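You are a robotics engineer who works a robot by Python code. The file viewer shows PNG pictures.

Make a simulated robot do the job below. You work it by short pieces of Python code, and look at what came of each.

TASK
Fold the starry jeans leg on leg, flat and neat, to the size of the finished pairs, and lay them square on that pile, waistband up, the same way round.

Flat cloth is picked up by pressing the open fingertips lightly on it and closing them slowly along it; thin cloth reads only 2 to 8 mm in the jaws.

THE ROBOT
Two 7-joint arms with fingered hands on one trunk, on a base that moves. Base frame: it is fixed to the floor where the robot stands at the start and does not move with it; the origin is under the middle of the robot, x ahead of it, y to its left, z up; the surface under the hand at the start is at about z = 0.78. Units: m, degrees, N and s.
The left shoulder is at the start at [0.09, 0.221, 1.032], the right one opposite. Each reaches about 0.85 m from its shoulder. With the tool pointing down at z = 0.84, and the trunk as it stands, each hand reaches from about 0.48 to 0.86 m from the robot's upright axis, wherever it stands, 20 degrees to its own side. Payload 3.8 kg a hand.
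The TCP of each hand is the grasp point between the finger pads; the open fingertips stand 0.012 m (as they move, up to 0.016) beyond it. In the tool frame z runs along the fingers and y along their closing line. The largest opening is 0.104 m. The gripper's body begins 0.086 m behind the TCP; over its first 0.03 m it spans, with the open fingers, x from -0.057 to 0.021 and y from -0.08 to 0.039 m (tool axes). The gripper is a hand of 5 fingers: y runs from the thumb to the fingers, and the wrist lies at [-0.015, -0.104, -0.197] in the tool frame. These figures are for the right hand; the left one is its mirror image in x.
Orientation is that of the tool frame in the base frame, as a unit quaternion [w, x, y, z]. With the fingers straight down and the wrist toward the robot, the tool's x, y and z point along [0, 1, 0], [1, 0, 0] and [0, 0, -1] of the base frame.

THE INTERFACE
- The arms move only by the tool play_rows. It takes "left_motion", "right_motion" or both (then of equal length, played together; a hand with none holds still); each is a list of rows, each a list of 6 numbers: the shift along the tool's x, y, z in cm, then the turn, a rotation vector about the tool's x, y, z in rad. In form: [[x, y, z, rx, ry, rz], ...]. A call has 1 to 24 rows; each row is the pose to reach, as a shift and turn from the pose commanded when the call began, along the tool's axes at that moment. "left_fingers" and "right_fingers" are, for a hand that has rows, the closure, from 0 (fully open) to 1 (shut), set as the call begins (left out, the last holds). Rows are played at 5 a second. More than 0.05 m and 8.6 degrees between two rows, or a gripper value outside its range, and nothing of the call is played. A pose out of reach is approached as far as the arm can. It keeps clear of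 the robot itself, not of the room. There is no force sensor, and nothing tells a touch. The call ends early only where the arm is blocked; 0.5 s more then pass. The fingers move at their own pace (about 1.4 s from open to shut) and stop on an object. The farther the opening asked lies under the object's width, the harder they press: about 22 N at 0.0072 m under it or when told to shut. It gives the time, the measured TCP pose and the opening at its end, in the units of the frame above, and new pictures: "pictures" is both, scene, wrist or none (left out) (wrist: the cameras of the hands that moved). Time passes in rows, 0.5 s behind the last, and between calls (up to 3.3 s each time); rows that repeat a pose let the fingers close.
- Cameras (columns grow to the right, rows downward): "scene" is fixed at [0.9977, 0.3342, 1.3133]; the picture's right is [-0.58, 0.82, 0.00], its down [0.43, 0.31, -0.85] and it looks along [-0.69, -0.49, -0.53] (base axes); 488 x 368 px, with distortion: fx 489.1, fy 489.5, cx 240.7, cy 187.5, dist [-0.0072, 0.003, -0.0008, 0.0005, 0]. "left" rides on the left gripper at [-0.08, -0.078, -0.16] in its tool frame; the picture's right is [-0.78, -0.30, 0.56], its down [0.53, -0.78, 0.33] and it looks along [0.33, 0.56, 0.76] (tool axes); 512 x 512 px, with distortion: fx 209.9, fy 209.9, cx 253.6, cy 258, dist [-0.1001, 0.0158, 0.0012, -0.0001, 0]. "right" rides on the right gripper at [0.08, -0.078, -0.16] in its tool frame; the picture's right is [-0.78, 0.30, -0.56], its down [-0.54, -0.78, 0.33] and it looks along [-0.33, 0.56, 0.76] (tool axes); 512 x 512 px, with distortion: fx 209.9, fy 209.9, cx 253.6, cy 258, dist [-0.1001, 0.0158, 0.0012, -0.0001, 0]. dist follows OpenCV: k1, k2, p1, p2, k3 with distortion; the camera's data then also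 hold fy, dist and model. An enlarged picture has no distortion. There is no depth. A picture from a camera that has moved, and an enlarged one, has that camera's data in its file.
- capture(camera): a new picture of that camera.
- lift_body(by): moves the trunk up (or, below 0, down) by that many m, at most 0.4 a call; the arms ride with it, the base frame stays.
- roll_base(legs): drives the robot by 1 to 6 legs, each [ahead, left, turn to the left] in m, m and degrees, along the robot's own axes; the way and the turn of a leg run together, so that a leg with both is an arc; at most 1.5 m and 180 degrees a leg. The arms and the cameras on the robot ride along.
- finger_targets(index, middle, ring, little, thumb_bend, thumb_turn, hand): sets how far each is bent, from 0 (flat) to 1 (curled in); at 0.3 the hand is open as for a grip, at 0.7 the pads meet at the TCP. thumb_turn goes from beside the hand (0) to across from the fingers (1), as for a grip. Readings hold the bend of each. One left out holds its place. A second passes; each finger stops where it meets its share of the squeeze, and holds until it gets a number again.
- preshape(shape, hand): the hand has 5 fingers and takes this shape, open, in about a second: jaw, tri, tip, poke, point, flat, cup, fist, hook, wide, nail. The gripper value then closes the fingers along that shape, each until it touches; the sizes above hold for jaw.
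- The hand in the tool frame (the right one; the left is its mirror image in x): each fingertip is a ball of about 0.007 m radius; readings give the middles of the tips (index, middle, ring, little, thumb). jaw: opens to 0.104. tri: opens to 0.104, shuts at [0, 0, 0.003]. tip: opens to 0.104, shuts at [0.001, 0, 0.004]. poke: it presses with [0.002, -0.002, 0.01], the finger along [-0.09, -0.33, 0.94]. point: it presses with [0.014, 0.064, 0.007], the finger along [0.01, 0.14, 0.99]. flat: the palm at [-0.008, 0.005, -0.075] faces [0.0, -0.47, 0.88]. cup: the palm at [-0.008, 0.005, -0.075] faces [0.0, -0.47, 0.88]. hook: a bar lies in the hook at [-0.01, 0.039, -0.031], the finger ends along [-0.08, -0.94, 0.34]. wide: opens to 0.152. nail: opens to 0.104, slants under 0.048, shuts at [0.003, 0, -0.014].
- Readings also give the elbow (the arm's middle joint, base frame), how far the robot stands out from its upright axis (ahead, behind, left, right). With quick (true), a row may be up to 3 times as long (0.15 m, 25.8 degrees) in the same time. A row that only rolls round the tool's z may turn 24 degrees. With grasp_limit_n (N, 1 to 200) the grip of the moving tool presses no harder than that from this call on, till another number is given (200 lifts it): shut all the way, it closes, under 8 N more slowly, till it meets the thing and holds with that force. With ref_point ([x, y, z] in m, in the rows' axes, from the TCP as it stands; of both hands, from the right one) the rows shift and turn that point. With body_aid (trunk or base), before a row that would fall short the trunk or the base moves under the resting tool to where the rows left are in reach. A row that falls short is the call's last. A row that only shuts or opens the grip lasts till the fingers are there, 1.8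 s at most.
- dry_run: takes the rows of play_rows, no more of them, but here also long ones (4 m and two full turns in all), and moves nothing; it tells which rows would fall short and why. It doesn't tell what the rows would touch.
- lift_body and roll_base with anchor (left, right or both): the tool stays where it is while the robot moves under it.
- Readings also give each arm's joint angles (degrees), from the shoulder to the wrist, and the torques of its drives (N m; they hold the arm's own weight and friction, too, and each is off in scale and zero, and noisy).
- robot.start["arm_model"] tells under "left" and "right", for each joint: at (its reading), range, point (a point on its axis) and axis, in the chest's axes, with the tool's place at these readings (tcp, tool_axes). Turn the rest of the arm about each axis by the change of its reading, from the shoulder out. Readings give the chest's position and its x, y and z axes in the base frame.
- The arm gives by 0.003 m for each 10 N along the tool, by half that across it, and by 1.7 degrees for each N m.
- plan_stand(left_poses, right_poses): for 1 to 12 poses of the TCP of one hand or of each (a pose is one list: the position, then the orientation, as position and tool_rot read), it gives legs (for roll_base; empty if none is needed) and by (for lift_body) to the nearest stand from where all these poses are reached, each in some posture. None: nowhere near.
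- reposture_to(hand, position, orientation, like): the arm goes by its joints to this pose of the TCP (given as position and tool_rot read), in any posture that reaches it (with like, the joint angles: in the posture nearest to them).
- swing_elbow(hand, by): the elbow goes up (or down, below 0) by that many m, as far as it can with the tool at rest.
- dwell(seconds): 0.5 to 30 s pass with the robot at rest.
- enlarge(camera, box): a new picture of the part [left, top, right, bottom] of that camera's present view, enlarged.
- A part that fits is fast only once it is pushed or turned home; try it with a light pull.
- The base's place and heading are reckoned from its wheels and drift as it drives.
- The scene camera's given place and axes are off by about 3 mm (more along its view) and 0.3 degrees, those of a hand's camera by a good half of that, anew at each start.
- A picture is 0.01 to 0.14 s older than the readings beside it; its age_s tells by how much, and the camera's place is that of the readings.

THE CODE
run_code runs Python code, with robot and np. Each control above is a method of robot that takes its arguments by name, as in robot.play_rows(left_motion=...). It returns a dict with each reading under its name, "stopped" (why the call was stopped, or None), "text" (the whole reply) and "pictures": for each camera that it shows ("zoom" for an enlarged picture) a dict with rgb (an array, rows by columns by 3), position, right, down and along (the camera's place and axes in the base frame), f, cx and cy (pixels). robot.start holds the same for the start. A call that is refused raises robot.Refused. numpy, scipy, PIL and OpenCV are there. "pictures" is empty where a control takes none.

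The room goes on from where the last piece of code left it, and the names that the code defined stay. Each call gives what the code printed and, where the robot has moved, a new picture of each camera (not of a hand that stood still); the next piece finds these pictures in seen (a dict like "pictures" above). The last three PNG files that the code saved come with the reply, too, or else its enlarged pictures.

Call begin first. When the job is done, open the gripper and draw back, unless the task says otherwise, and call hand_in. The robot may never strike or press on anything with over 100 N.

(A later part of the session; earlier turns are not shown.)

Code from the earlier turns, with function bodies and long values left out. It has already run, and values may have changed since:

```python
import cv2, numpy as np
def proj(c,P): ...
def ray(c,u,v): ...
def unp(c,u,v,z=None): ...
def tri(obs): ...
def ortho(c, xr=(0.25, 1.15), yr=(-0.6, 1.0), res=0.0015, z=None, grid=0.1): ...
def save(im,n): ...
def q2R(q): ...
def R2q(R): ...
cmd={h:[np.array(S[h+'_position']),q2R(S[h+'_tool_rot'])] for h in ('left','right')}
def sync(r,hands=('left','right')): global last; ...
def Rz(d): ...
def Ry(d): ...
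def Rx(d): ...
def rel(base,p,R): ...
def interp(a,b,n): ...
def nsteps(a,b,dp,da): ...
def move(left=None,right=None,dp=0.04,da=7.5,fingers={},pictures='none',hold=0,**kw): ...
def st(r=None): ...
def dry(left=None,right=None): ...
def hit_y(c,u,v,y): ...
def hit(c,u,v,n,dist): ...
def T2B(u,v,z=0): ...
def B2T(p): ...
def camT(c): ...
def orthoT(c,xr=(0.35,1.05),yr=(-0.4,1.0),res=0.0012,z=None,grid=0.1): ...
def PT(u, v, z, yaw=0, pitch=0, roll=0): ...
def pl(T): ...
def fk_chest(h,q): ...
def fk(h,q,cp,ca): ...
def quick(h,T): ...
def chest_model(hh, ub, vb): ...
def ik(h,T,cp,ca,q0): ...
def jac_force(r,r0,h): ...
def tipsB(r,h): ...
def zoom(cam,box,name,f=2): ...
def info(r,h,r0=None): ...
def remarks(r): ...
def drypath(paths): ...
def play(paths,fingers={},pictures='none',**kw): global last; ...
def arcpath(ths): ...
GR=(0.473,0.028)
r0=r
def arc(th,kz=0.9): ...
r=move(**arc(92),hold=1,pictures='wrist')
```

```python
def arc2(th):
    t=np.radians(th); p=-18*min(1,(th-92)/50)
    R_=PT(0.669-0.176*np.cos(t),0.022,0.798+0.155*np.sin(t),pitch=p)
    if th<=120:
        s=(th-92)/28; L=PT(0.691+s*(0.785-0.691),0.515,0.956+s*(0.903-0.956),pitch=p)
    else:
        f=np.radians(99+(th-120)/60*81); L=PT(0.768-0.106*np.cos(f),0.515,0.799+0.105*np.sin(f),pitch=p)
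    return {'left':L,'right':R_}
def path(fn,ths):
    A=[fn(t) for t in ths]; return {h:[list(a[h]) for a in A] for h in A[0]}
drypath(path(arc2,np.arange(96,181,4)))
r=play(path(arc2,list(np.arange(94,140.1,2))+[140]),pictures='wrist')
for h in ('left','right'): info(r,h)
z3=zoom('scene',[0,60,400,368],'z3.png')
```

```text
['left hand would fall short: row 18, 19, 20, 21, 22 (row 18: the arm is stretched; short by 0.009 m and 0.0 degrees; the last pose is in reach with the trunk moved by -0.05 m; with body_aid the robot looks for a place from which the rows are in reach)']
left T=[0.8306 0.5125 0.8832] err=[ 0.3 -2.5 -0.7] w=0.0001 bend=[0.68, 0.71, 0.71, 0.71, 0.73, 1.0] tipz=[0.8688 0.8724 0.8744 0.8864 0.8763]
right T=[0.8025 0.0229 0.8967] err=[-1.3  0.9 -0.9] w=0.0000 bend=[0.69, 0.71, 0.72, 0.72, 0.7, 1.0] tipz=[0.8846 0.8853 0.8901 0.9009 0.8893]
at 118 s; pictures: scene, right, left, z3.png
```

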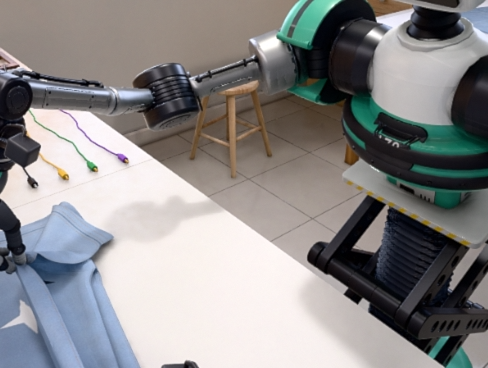

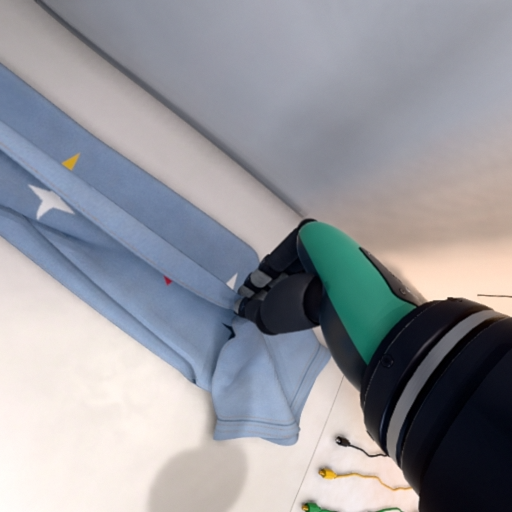

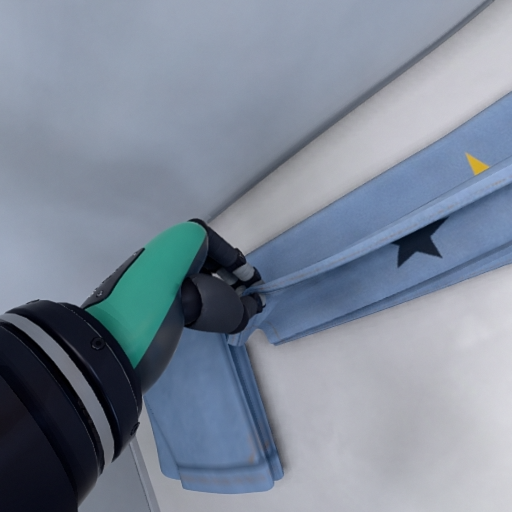

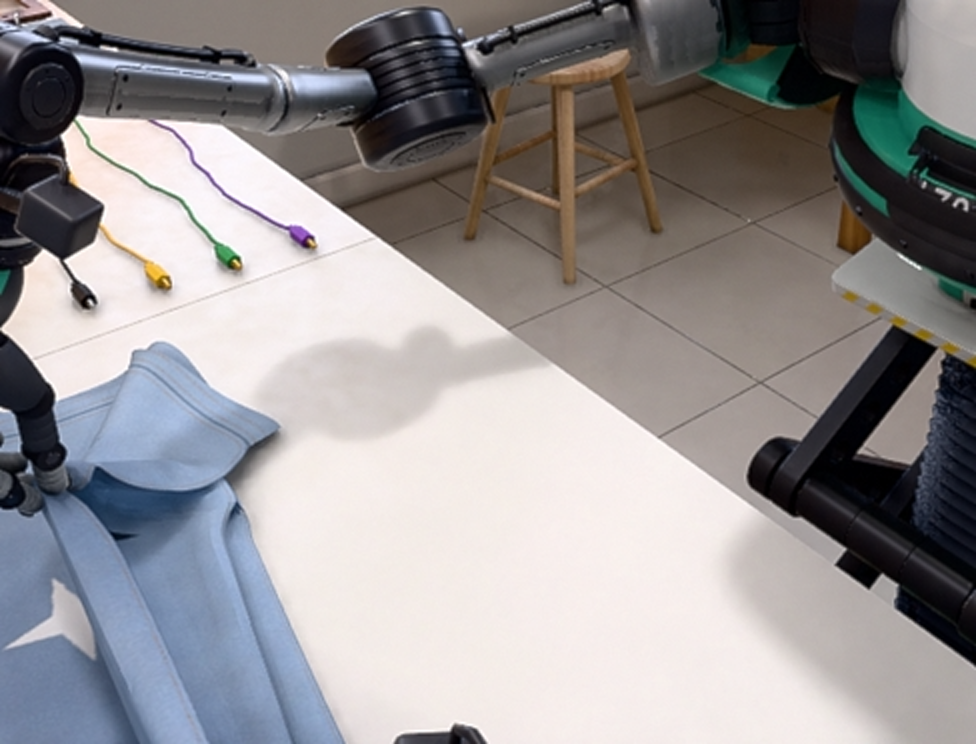

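```python
def arc3(th):
    t=np.radians(th); pl_=-17.3+9*(th-140)/40
    f=np.radians(99+(th-120)/60*81)
    return {'left':PT(0.768-0.108*np.cos(f),0.515,0.801+0.103*np.sin(f),pitch=pl_),'right':PT(0.669-0.180*np.cos(t),0.022,0.803+0.147*np.sin(t),pitch=-18)}
drypath(path(arc3,np.arange(144,181,4)))
r=play(path(arc3,list(np.arange(142,174.1,2))+[174]),pictures='wrist')
for h in ('left','right'): info(r,h)
save(orthoT(r['pictures']['left'],xr=(0.60,1.0),yr=(0.1,0.7),res=0.0006,z=0.792,grid=0.05),'o1.png');save(orthoT(r['pictures']['right'],xr=(0.60,1.0),yr=(-0.25,0.35),res=0.0006,z=0.792,grid=0.05),'o2.png')
```

```text
['every row is in reach']
left T=[0.8748 0.5134 0.8156] err=[-0.2 -1.6  0.1] w=0.0001 bend=[0.68, 0.71, 0.71, 0.71, 0.73, 1.0] tipz=[0.8021 0.8056 0.8069 0.8196 0.8085]
right T=[0.8475 0.0221 0.8186] err=[-0.5  0.1  0.2] w=0.0000 bend=[0.69, 0.71, 0.72, 0.72, 0.7, 1.0] tipz=[0.8065 0.8072 0.8119 0.8226 0.8113]
at 122 s; pictures: scene, right, left, o1.png, o2.png
```

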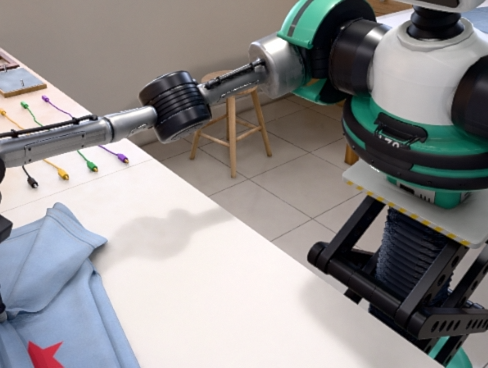

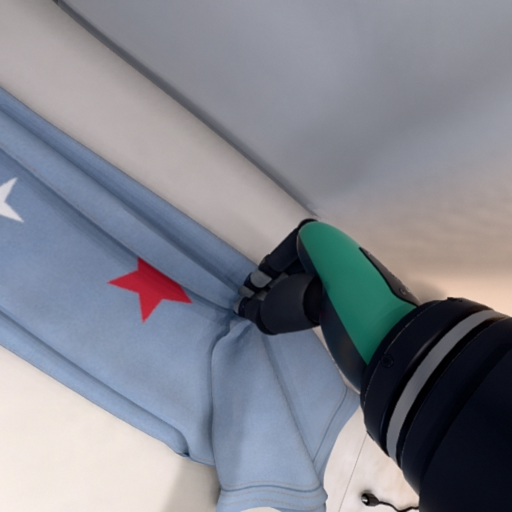

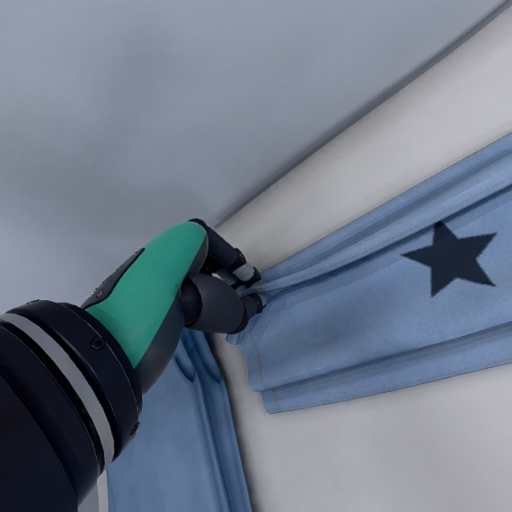

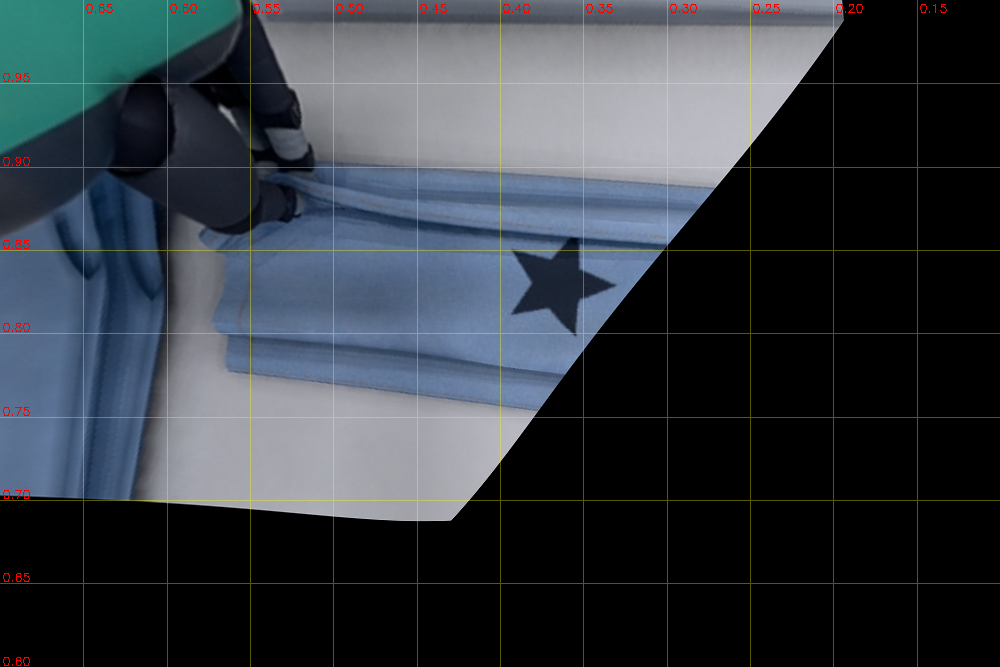

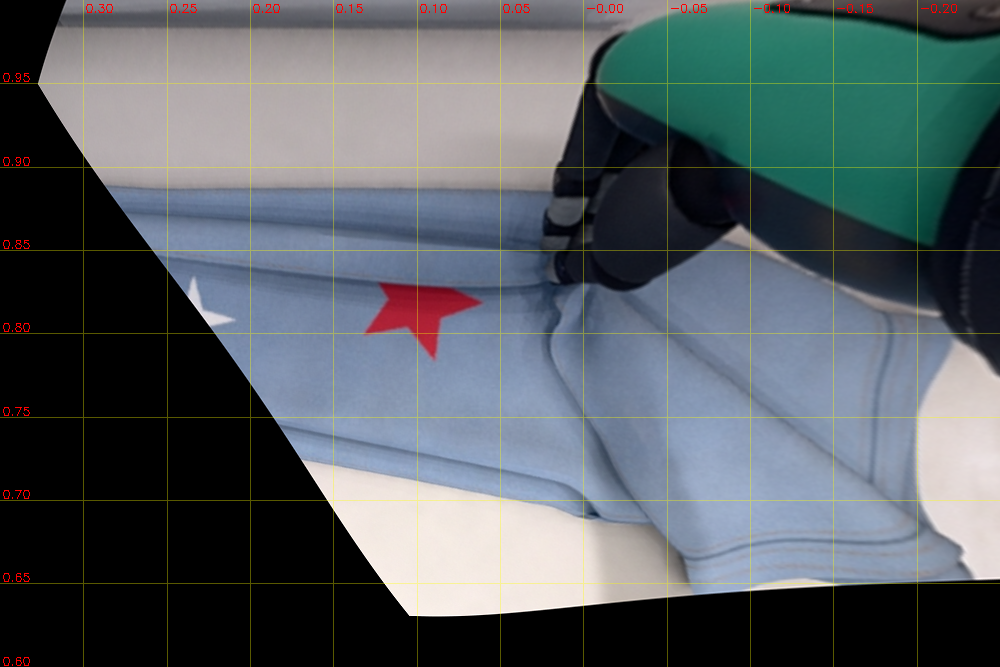

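```python
z1=zoom('left',[200,200,440,440],'z1.png'); z2=zoom('right',[60,200,370,510],'z2.png'); z3=zoom('scene',[0,190,180,368],'z3.png')
```

```text
at 122 s; pictures: z1.png, z2.png, z3.png
```

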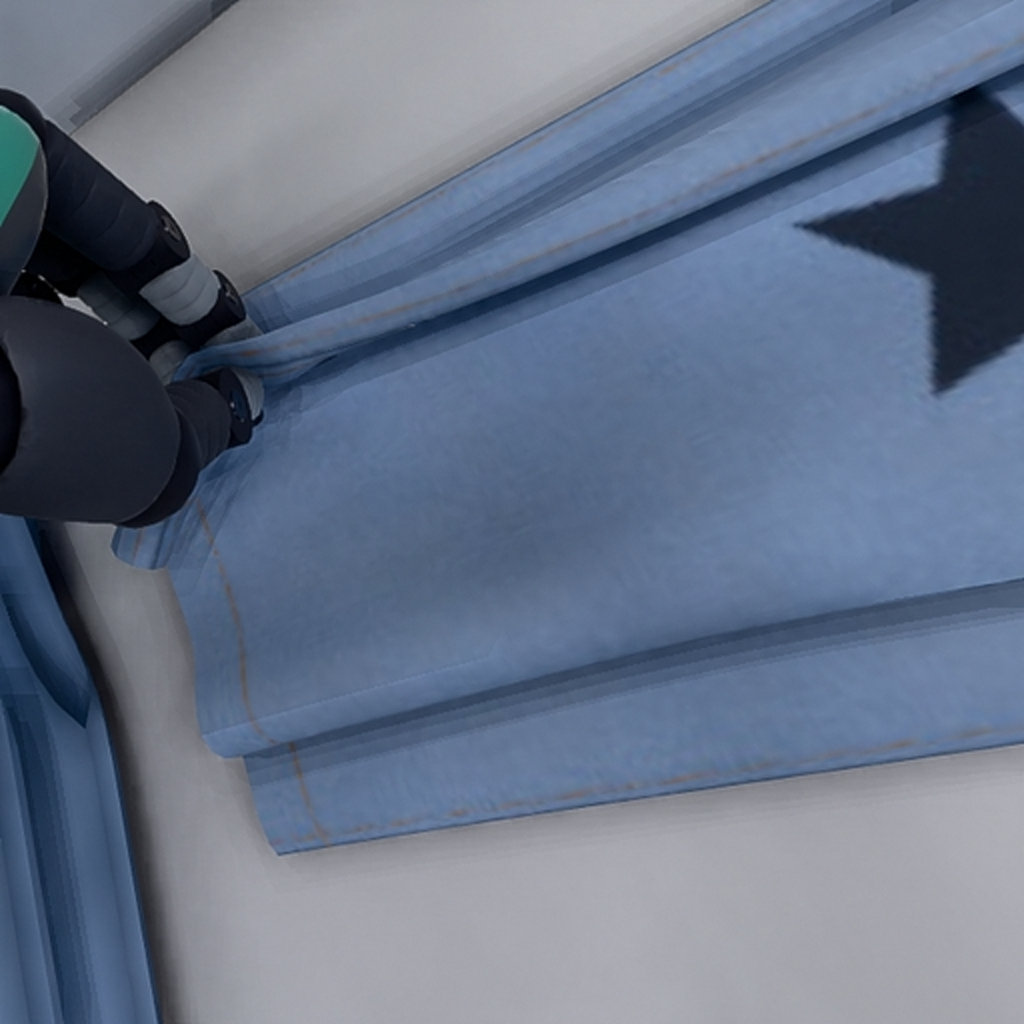

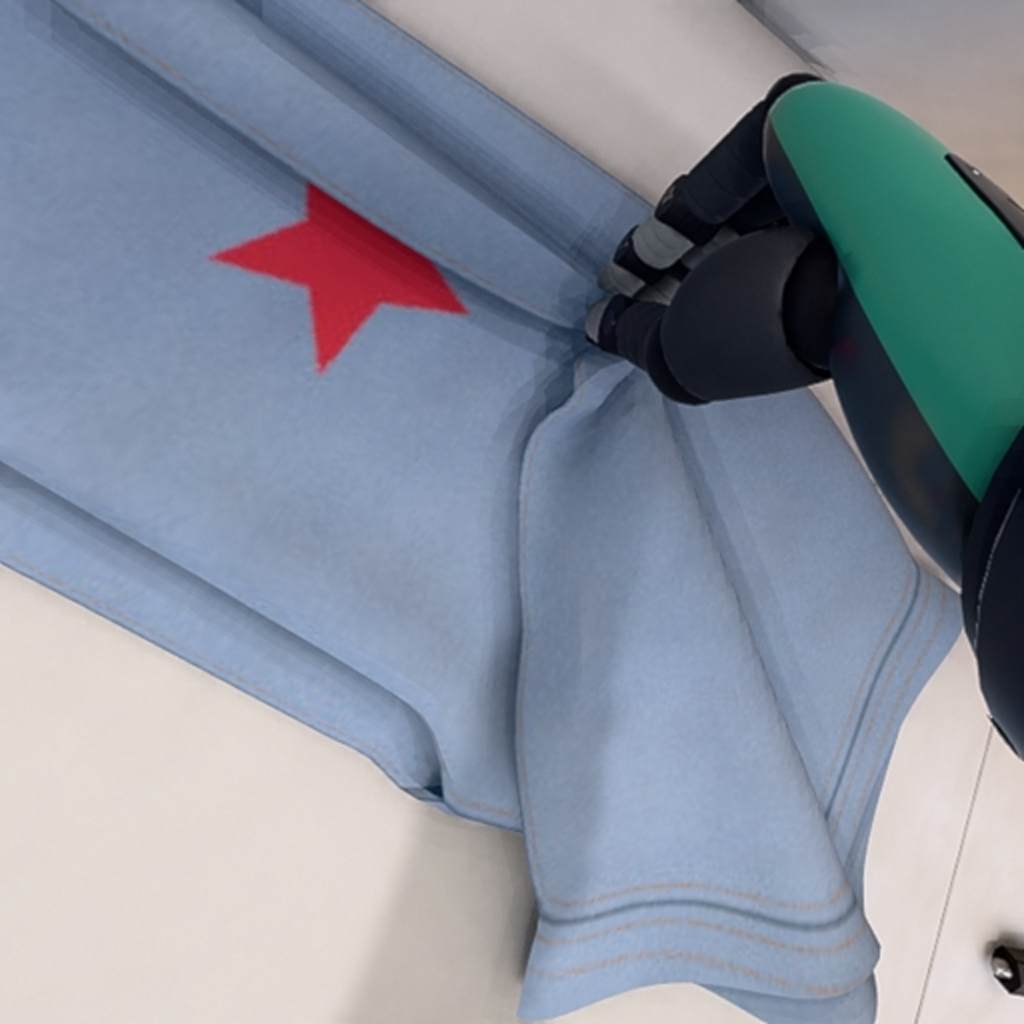

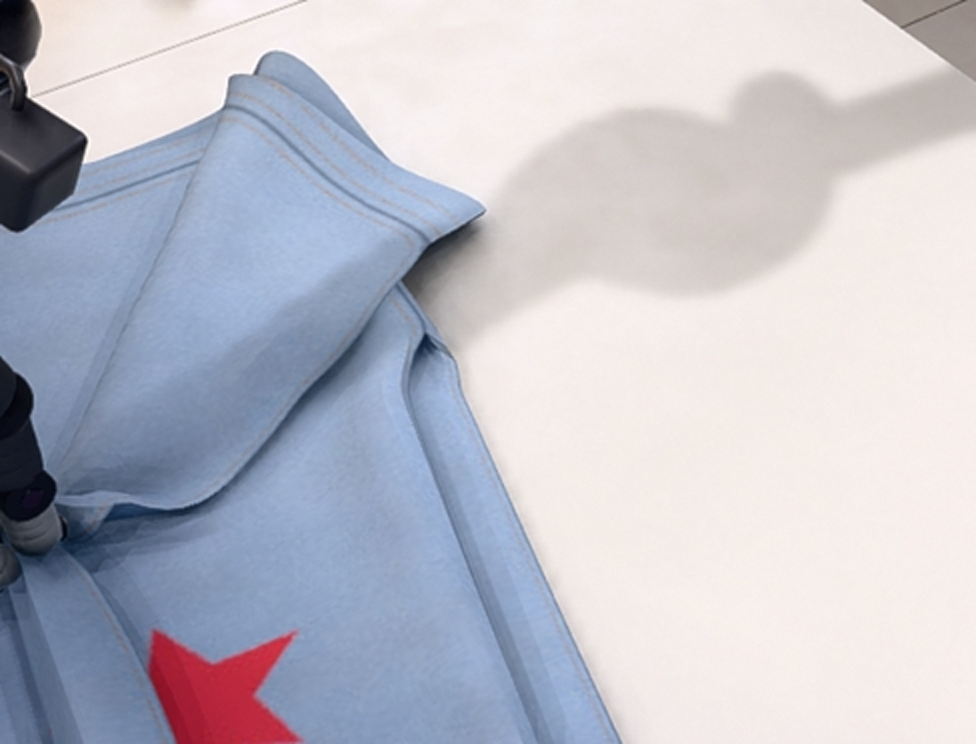

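```python
def arc4(s):  # s=0 laid, 1 up
    t=np.radians(174-s*69); f=np.radians(172-s*82)
    return {'left':PT(0.760-0.116*np.cos(f),0.515+0.010*min(1,2*s),0.797+(0.125+0.03*s)*np.sin(f),pitch=-9.6),
            'right':PT(0.669-0.180*np.cos(t),0.022,0.800+0.178*np.sin(t),pitch=-18)}
drypath(path(arc4,np.linspace(0.05,1,20)))
r=play(path(arc4,list(np.linspace(0.04,1,22))+[1,1]),pictures='wrist')
for h in ('left','right'): info(r,h)
z1=zoom('left',[200,150,500,450],'z1.png'); z2=zoom('right',[0,120,360,480],'z2.png'); z3=zoom('scene',[0,150,220,368],'z3.png')
```

```text
['every row is in reach']
left T=[0.7593 0.5215 0.9515] err=[-0.7 -3.5 -0.5] w=0.0001 bend=[0.68, 0.71, 0.71, 0.71, 0.73, 1.0] tipz=[0.938  0.9415 0.9428 0.9556 0.9444]
right T=[0.7146 0.0237 0.9709] err=[-1.   1.7 -1. ] w=0.0000 bend=[0.66, 0.73, 0.72, 0.72, 0.71, 1.0] tipz=[0.9571 0.9625 0.9642 0.9749 0.9631]
at 128 s; pictures: scene, right, left, z1.png, z2.png, z3.png
```

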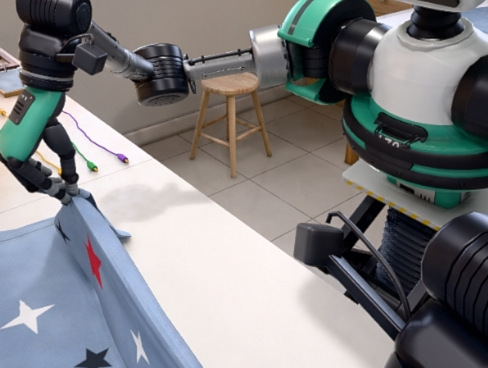

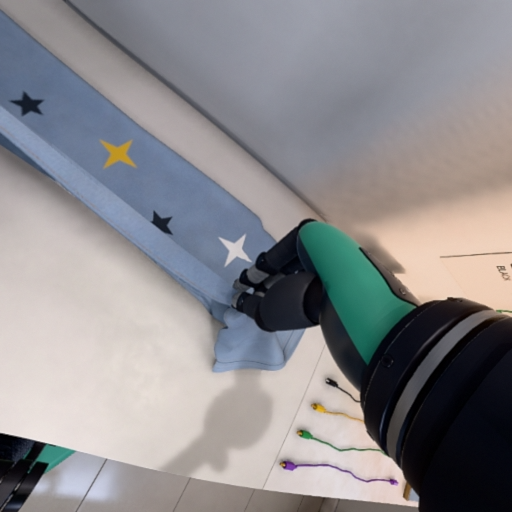

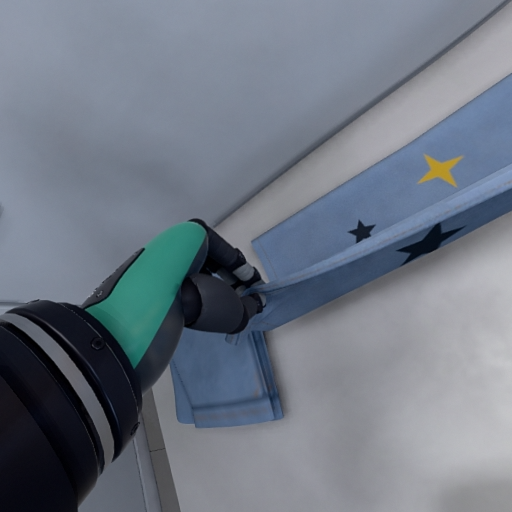

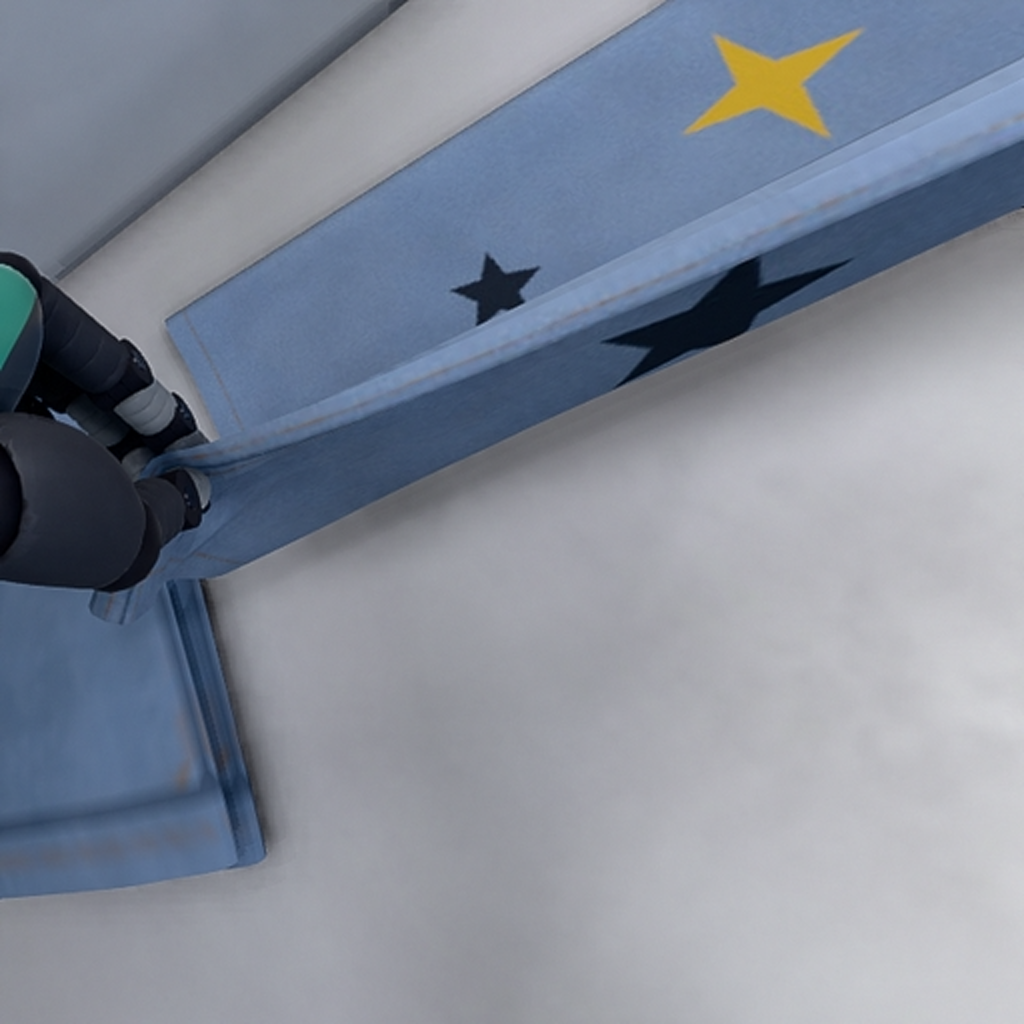

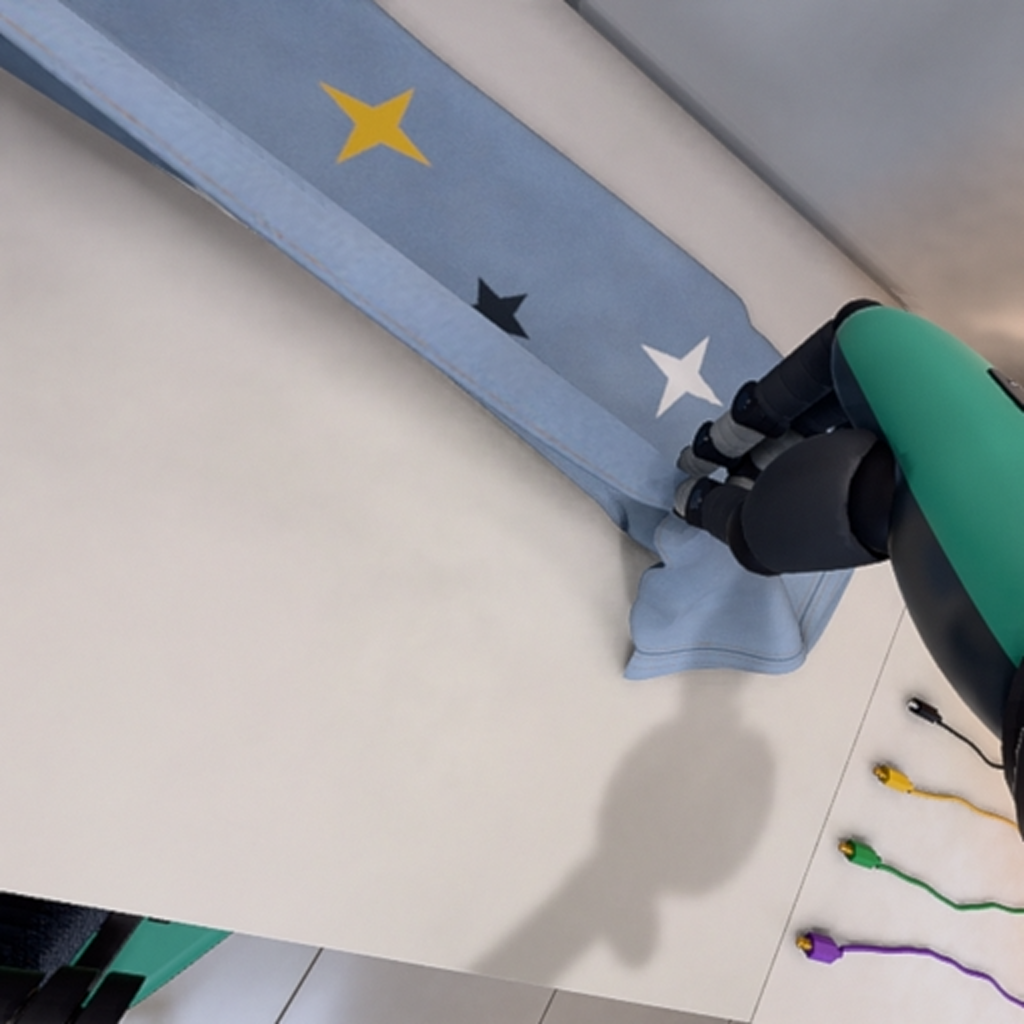

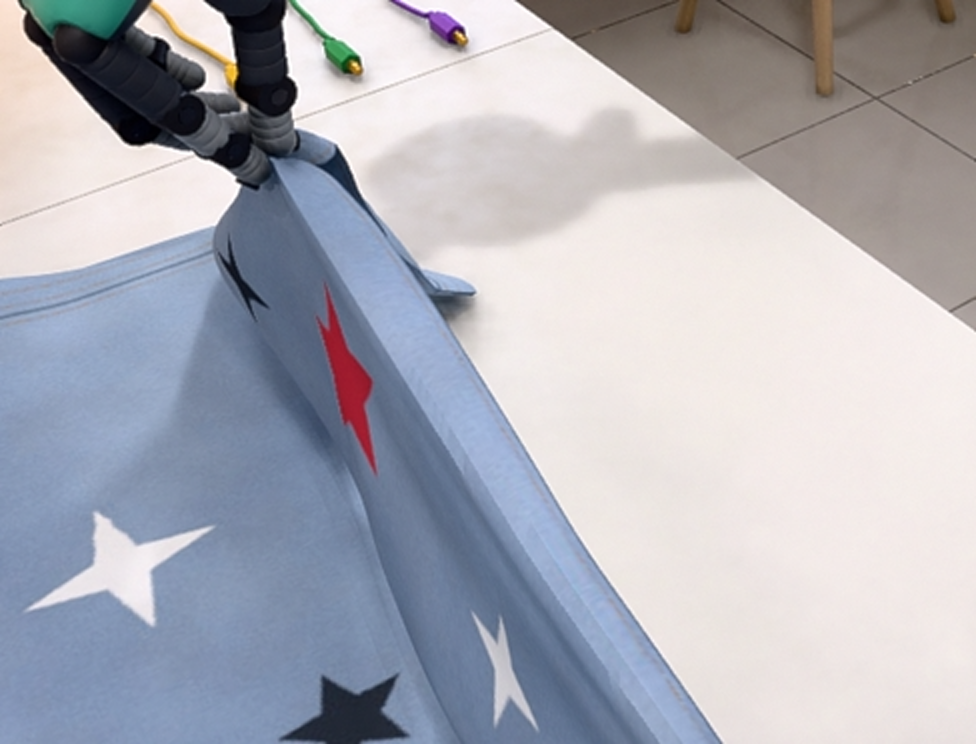

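```python
from scipy.interpolate import PchipInterpolator as PCH
def spline(keys,n):
    # keys: list of (u,v,z,yaw,pitch)
    K=np.array(keys,float); t=np.linspace(0,1,len(K)); f=PCH(t,K,axis=0)
    return [list(PT(k[0],k[1],k[2],yaw=k[3],pitch=k[4])) for k in f(np.linspace(0,1,n+1)[1:])]
r=move(left=PT(0.70,0.522,0.95,pitch=-9.6),right=PT(0.675,0.022,0.973,pitch=-18),dp=0.01,hold=1)
Lk=[(0.70,0.522,0.95,0,-9.6),(0.715,0.522,0.922,0,-9.6),(0.76,0.522,0.912,0,-9.6),(0.805,0.522,0.898,0,-9.6),(0.835,0.522,0.876,0,-9.6)]
Rk=[(0.669-0.176*np.cos(np.radians(t)),0.022,0.798+0.175*np.sin(np.radians(t)),0,-18) for t in (92,101,114,128,141)]
r=play({'left':spline(Lk,24),'right':spline(Rk,24)},pictures='wrist')
for h in ('left','right'): info(r,h)
z1=zoom('left',[200,150,500,450],'z1.png'); z2=zoom('right',[0,120,360,480],'z2.png'); z3=zoom('scene',[0,150,220,368],'z3.png')
```

```text
left T=[0.8358 0.5184 0.8766] err=[ 0.8 -3.6  0.6] w=0.0001 bend=[0.67, 0.71, 0.71, 0.71, 0.73, 1.0] tipz=[0.8631 0.8666 0.8679 0.8806 0.8695]
right T=[0.8036 0.0232 0.906 ] err=[-2.2  1.2 -2.1] w=0.0000 bend=[0.66, 0.73, 0.72, 0.72, 0.71, 1.0] tipz=[0.892  0.8976 0.8992 0.9099 0.8982]
at 137 s; pictures: scene, right, left, z1.png, z2.png, z3.png
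```

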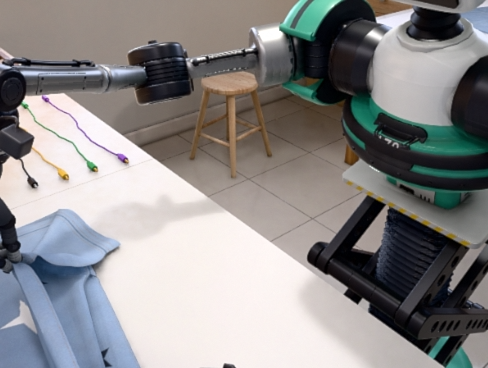

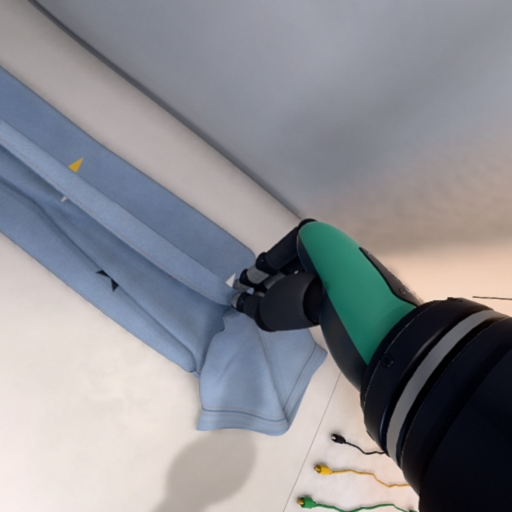

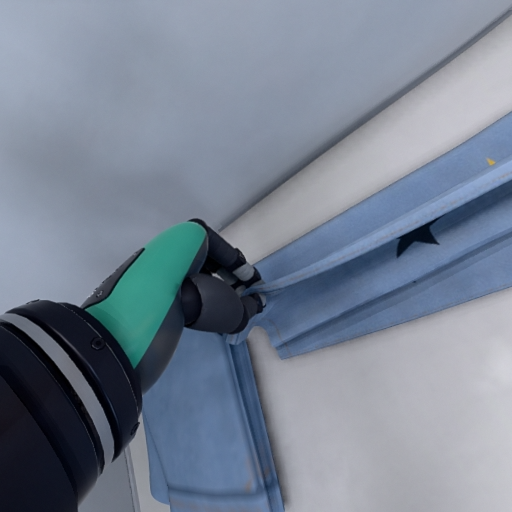

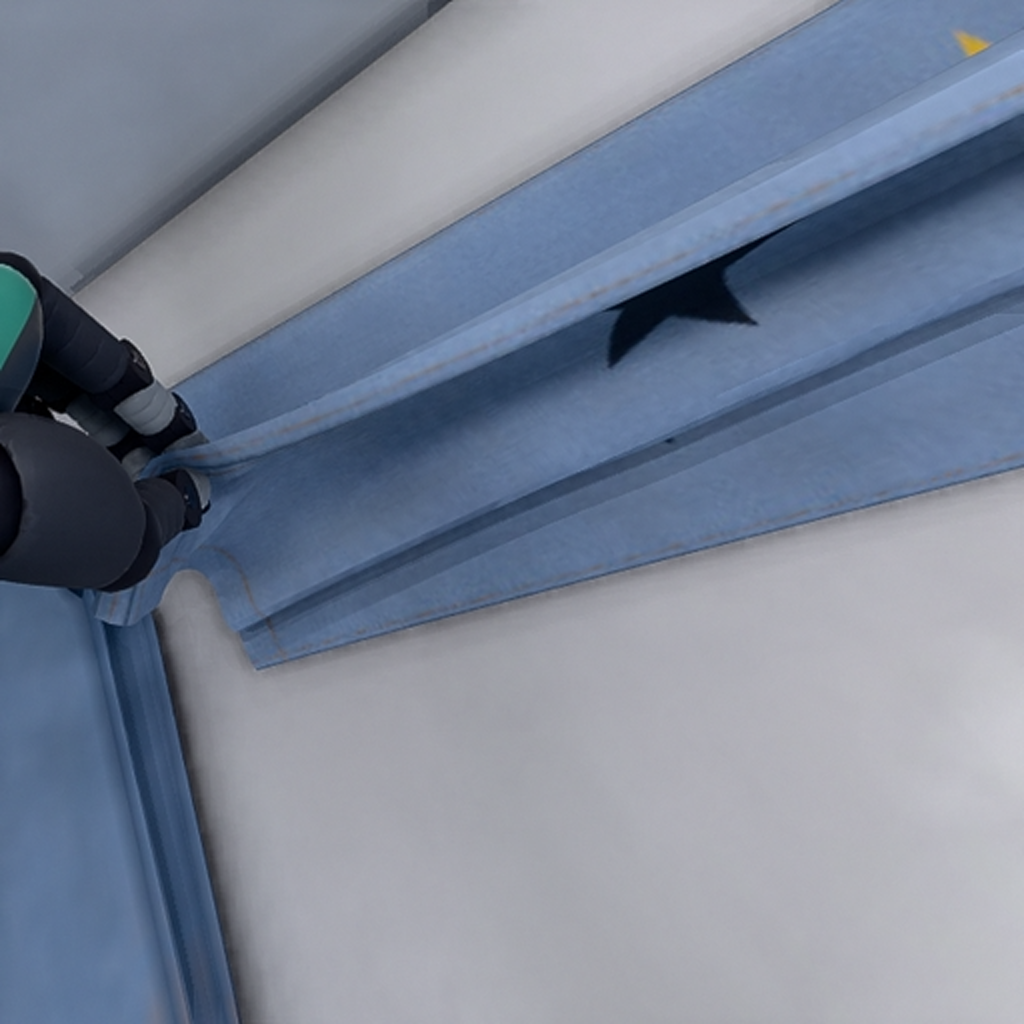

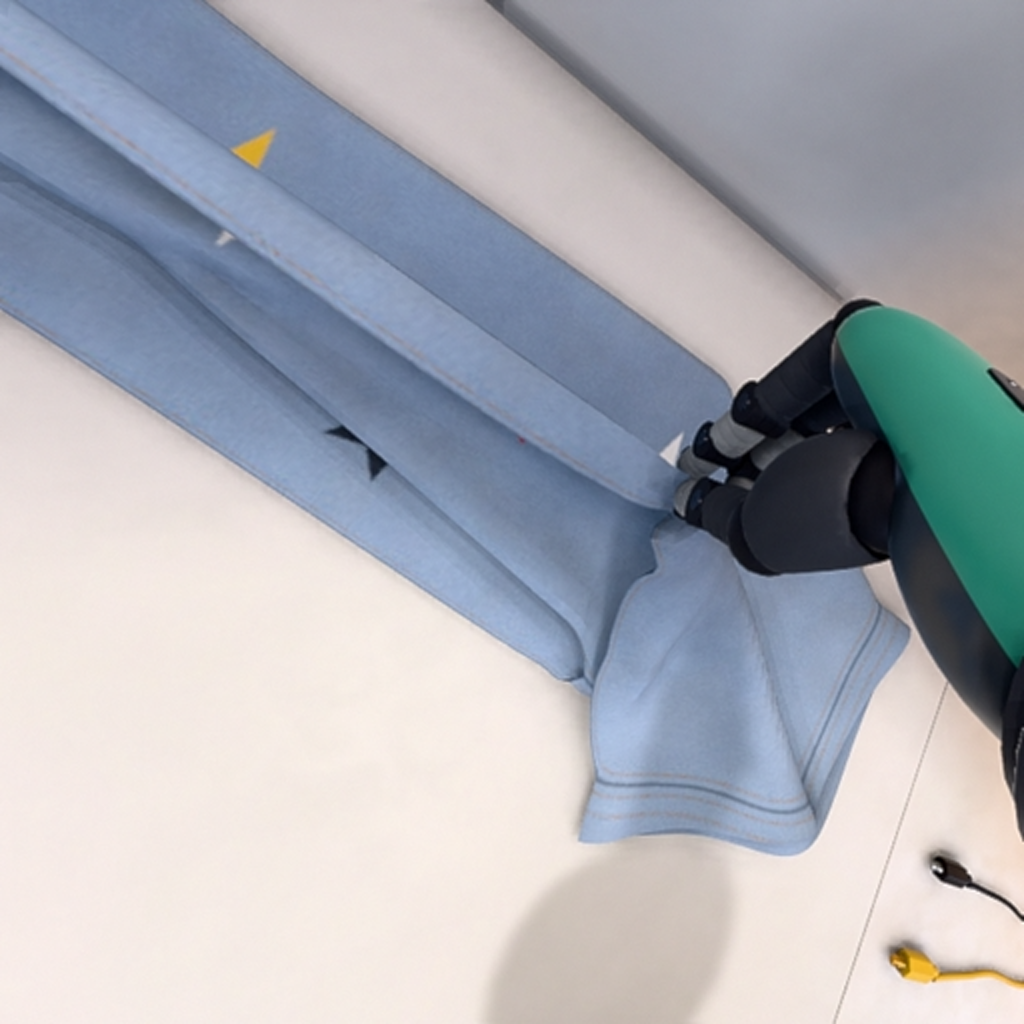

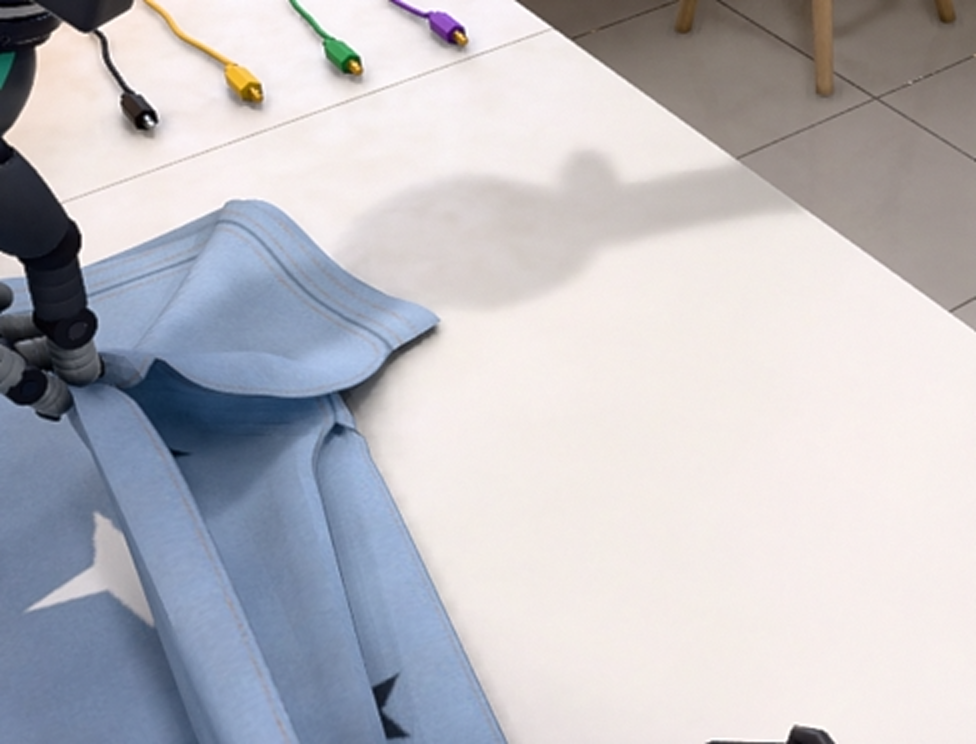

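```python
z1=zoom('left',[380,230,512,340],'z1.png'); z2=zoom('right',[0,170,130,300],'z2.png')
save(np.vstack([orthoT(seen['left'],xr=(0.65,0.95),yr=(-0.1,0.62),res=0.0007,z=0.792,grid=0.05),orthoT(seen['right'],xr=(0.65,0.95),yr=(-0.1,0.62),res=0.0007,z=0.792,grid=0.05)]),'o1.png')
```

```text
at 137 s; pictures: z1.png, z2.png, o1.png
```

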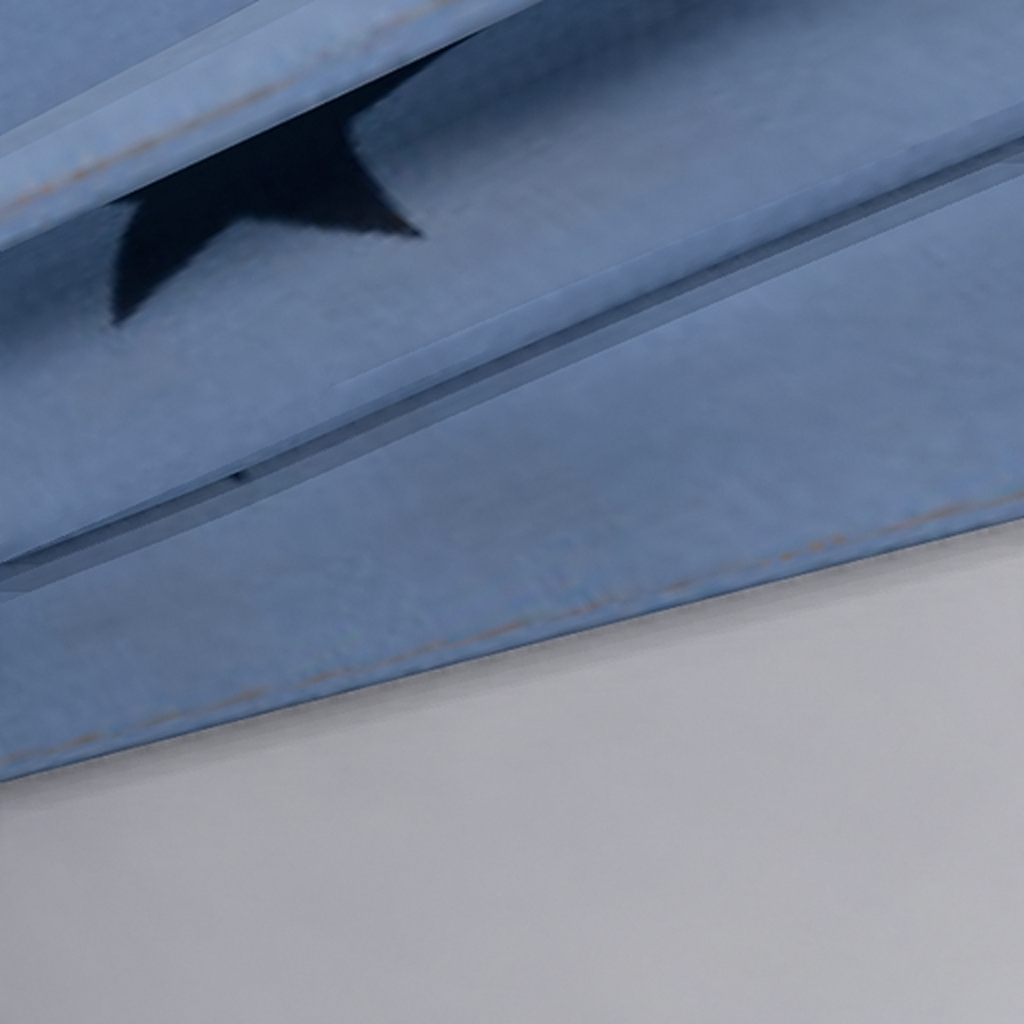

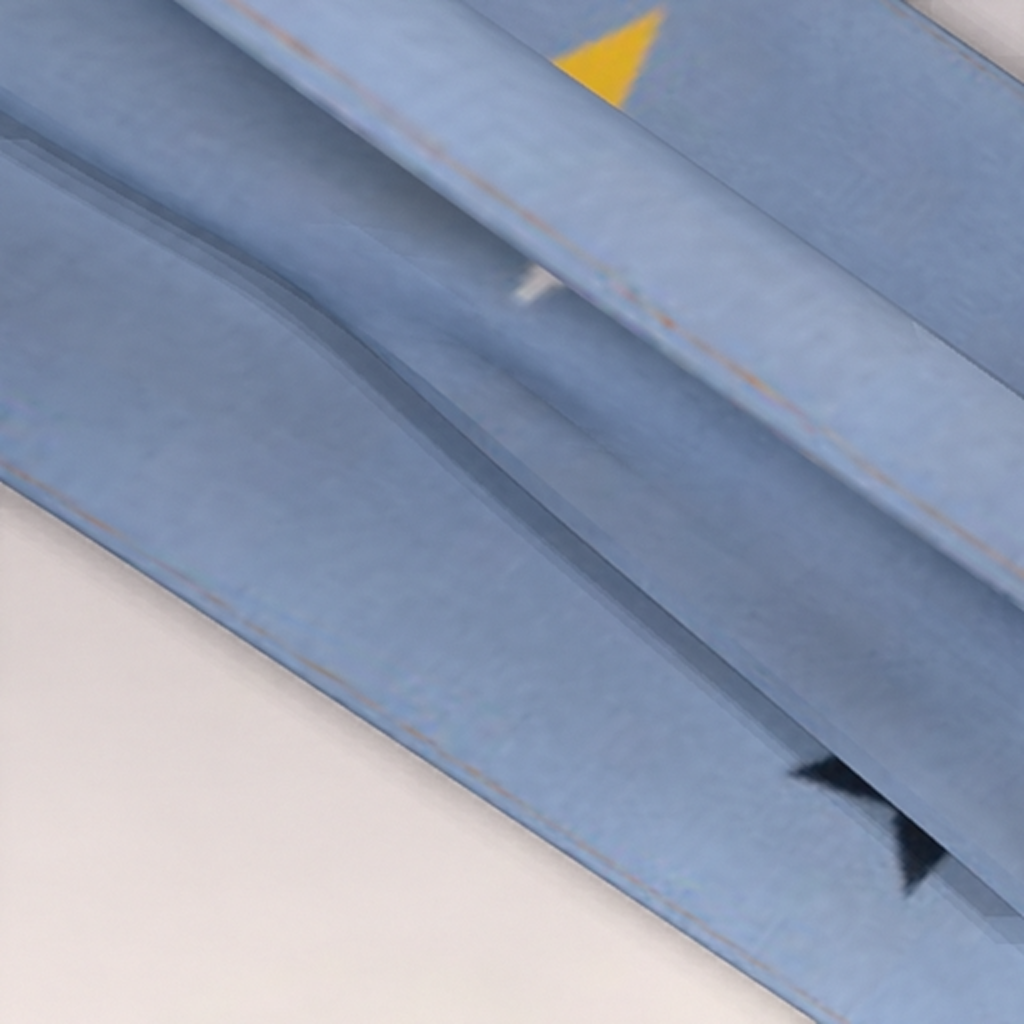

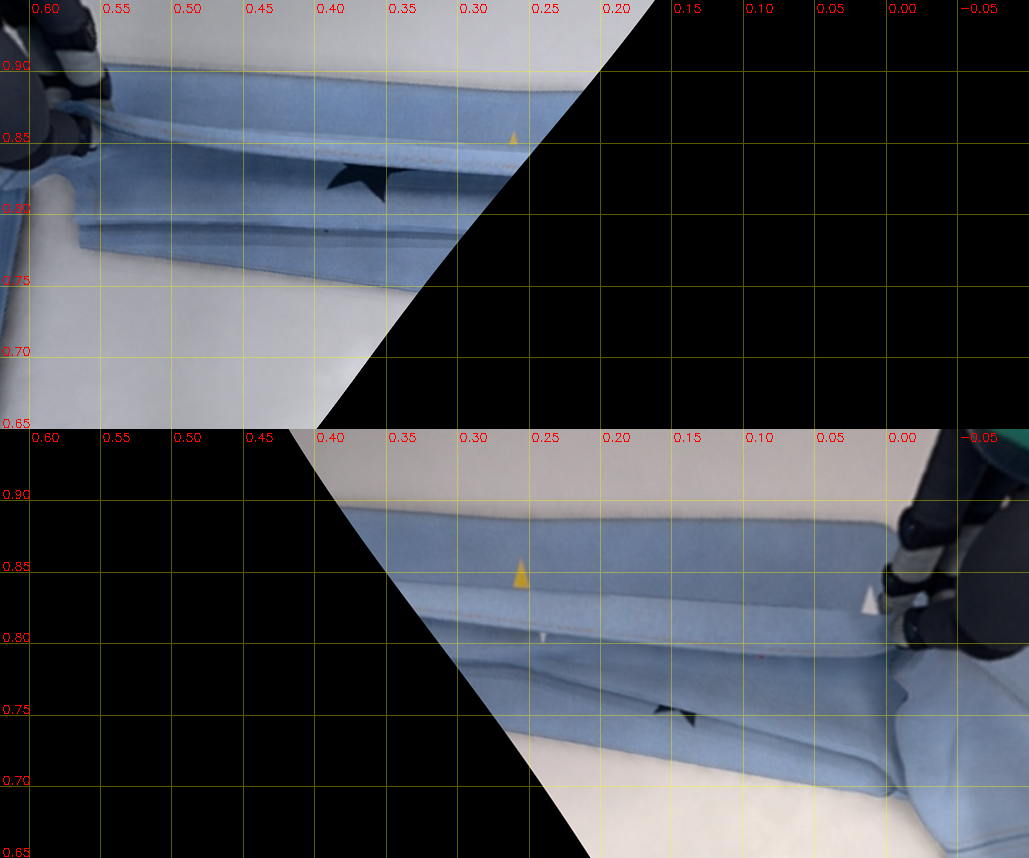

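```python
Lk=[(0.835,0.522,0.876,0,-9.6),(0.805,0.522,0.915,0,-9.6),(0.775,0.522,0.945,0,-9.6),(0.745,0.522,0.955,0,-9.6)]
Rk=[(0.806,0.022,0.908,0,-18),(0.765,0.022,0.944,0,-18),(0.72,0.022,0.966,0,-18),(0.675,0.022,0.973,0,-18)]
r=play({'left':spline(Lk,16),'right':spline(Rk,16)})
r=robot.dwell(seconds=1.0)
Lk=[(0.745,0.522,0.955,0,-9.6),(0.750,0.521,0.925,0,-9.6),(0.762,0.520,0.905,0,-9.6),(0.79,0.519,0.885,0,-9.6)]
Rk=[(0.675,0.022,0.973,0,-18),(0.677,0.022,0.966,0,-18),(0.695,0.022,0.952,0,-18),(0.733,0.022,0.920,0,-18)]
r=play({'left':spline(Lk,16),'right':spline(Rk,16)},pictures='wrist')
def both(r,name='o1.png',z=0.792,xr=(0.62,0.95),yr=(-0.25,0.62),res=0.0008):
    save(np.vstack([orthoT(r['pictures'][h],xr=xr,yr=yr,res=res,z=z,grid=0.05) for h in ('left','right')]),name)
both(r)
for h in ('left','right'): info(r,h)
```

```text
left T=[0.7907 0.5161 0.884 ] err=[ 0.7 -2.9 -1. ] w=0.0001 bend=[0.67, 0.71, 0.71, 0.71, 0.73, 1.0] tipz=[0.8706 0.874  0.8753 0.8881 0.876 ]
right T=[0.7325 0.0245 0.9199] err=[-0.5  2.5 -0.1] w=0.0000 bend=[0.64, 0.74, 0.72, 0.72, 0.72, 1.0] tipz=[0.9044 0.9155 0.9132 0.9239 0.9124]
at 145 s; pictures: scene, right, left, o1.png
```

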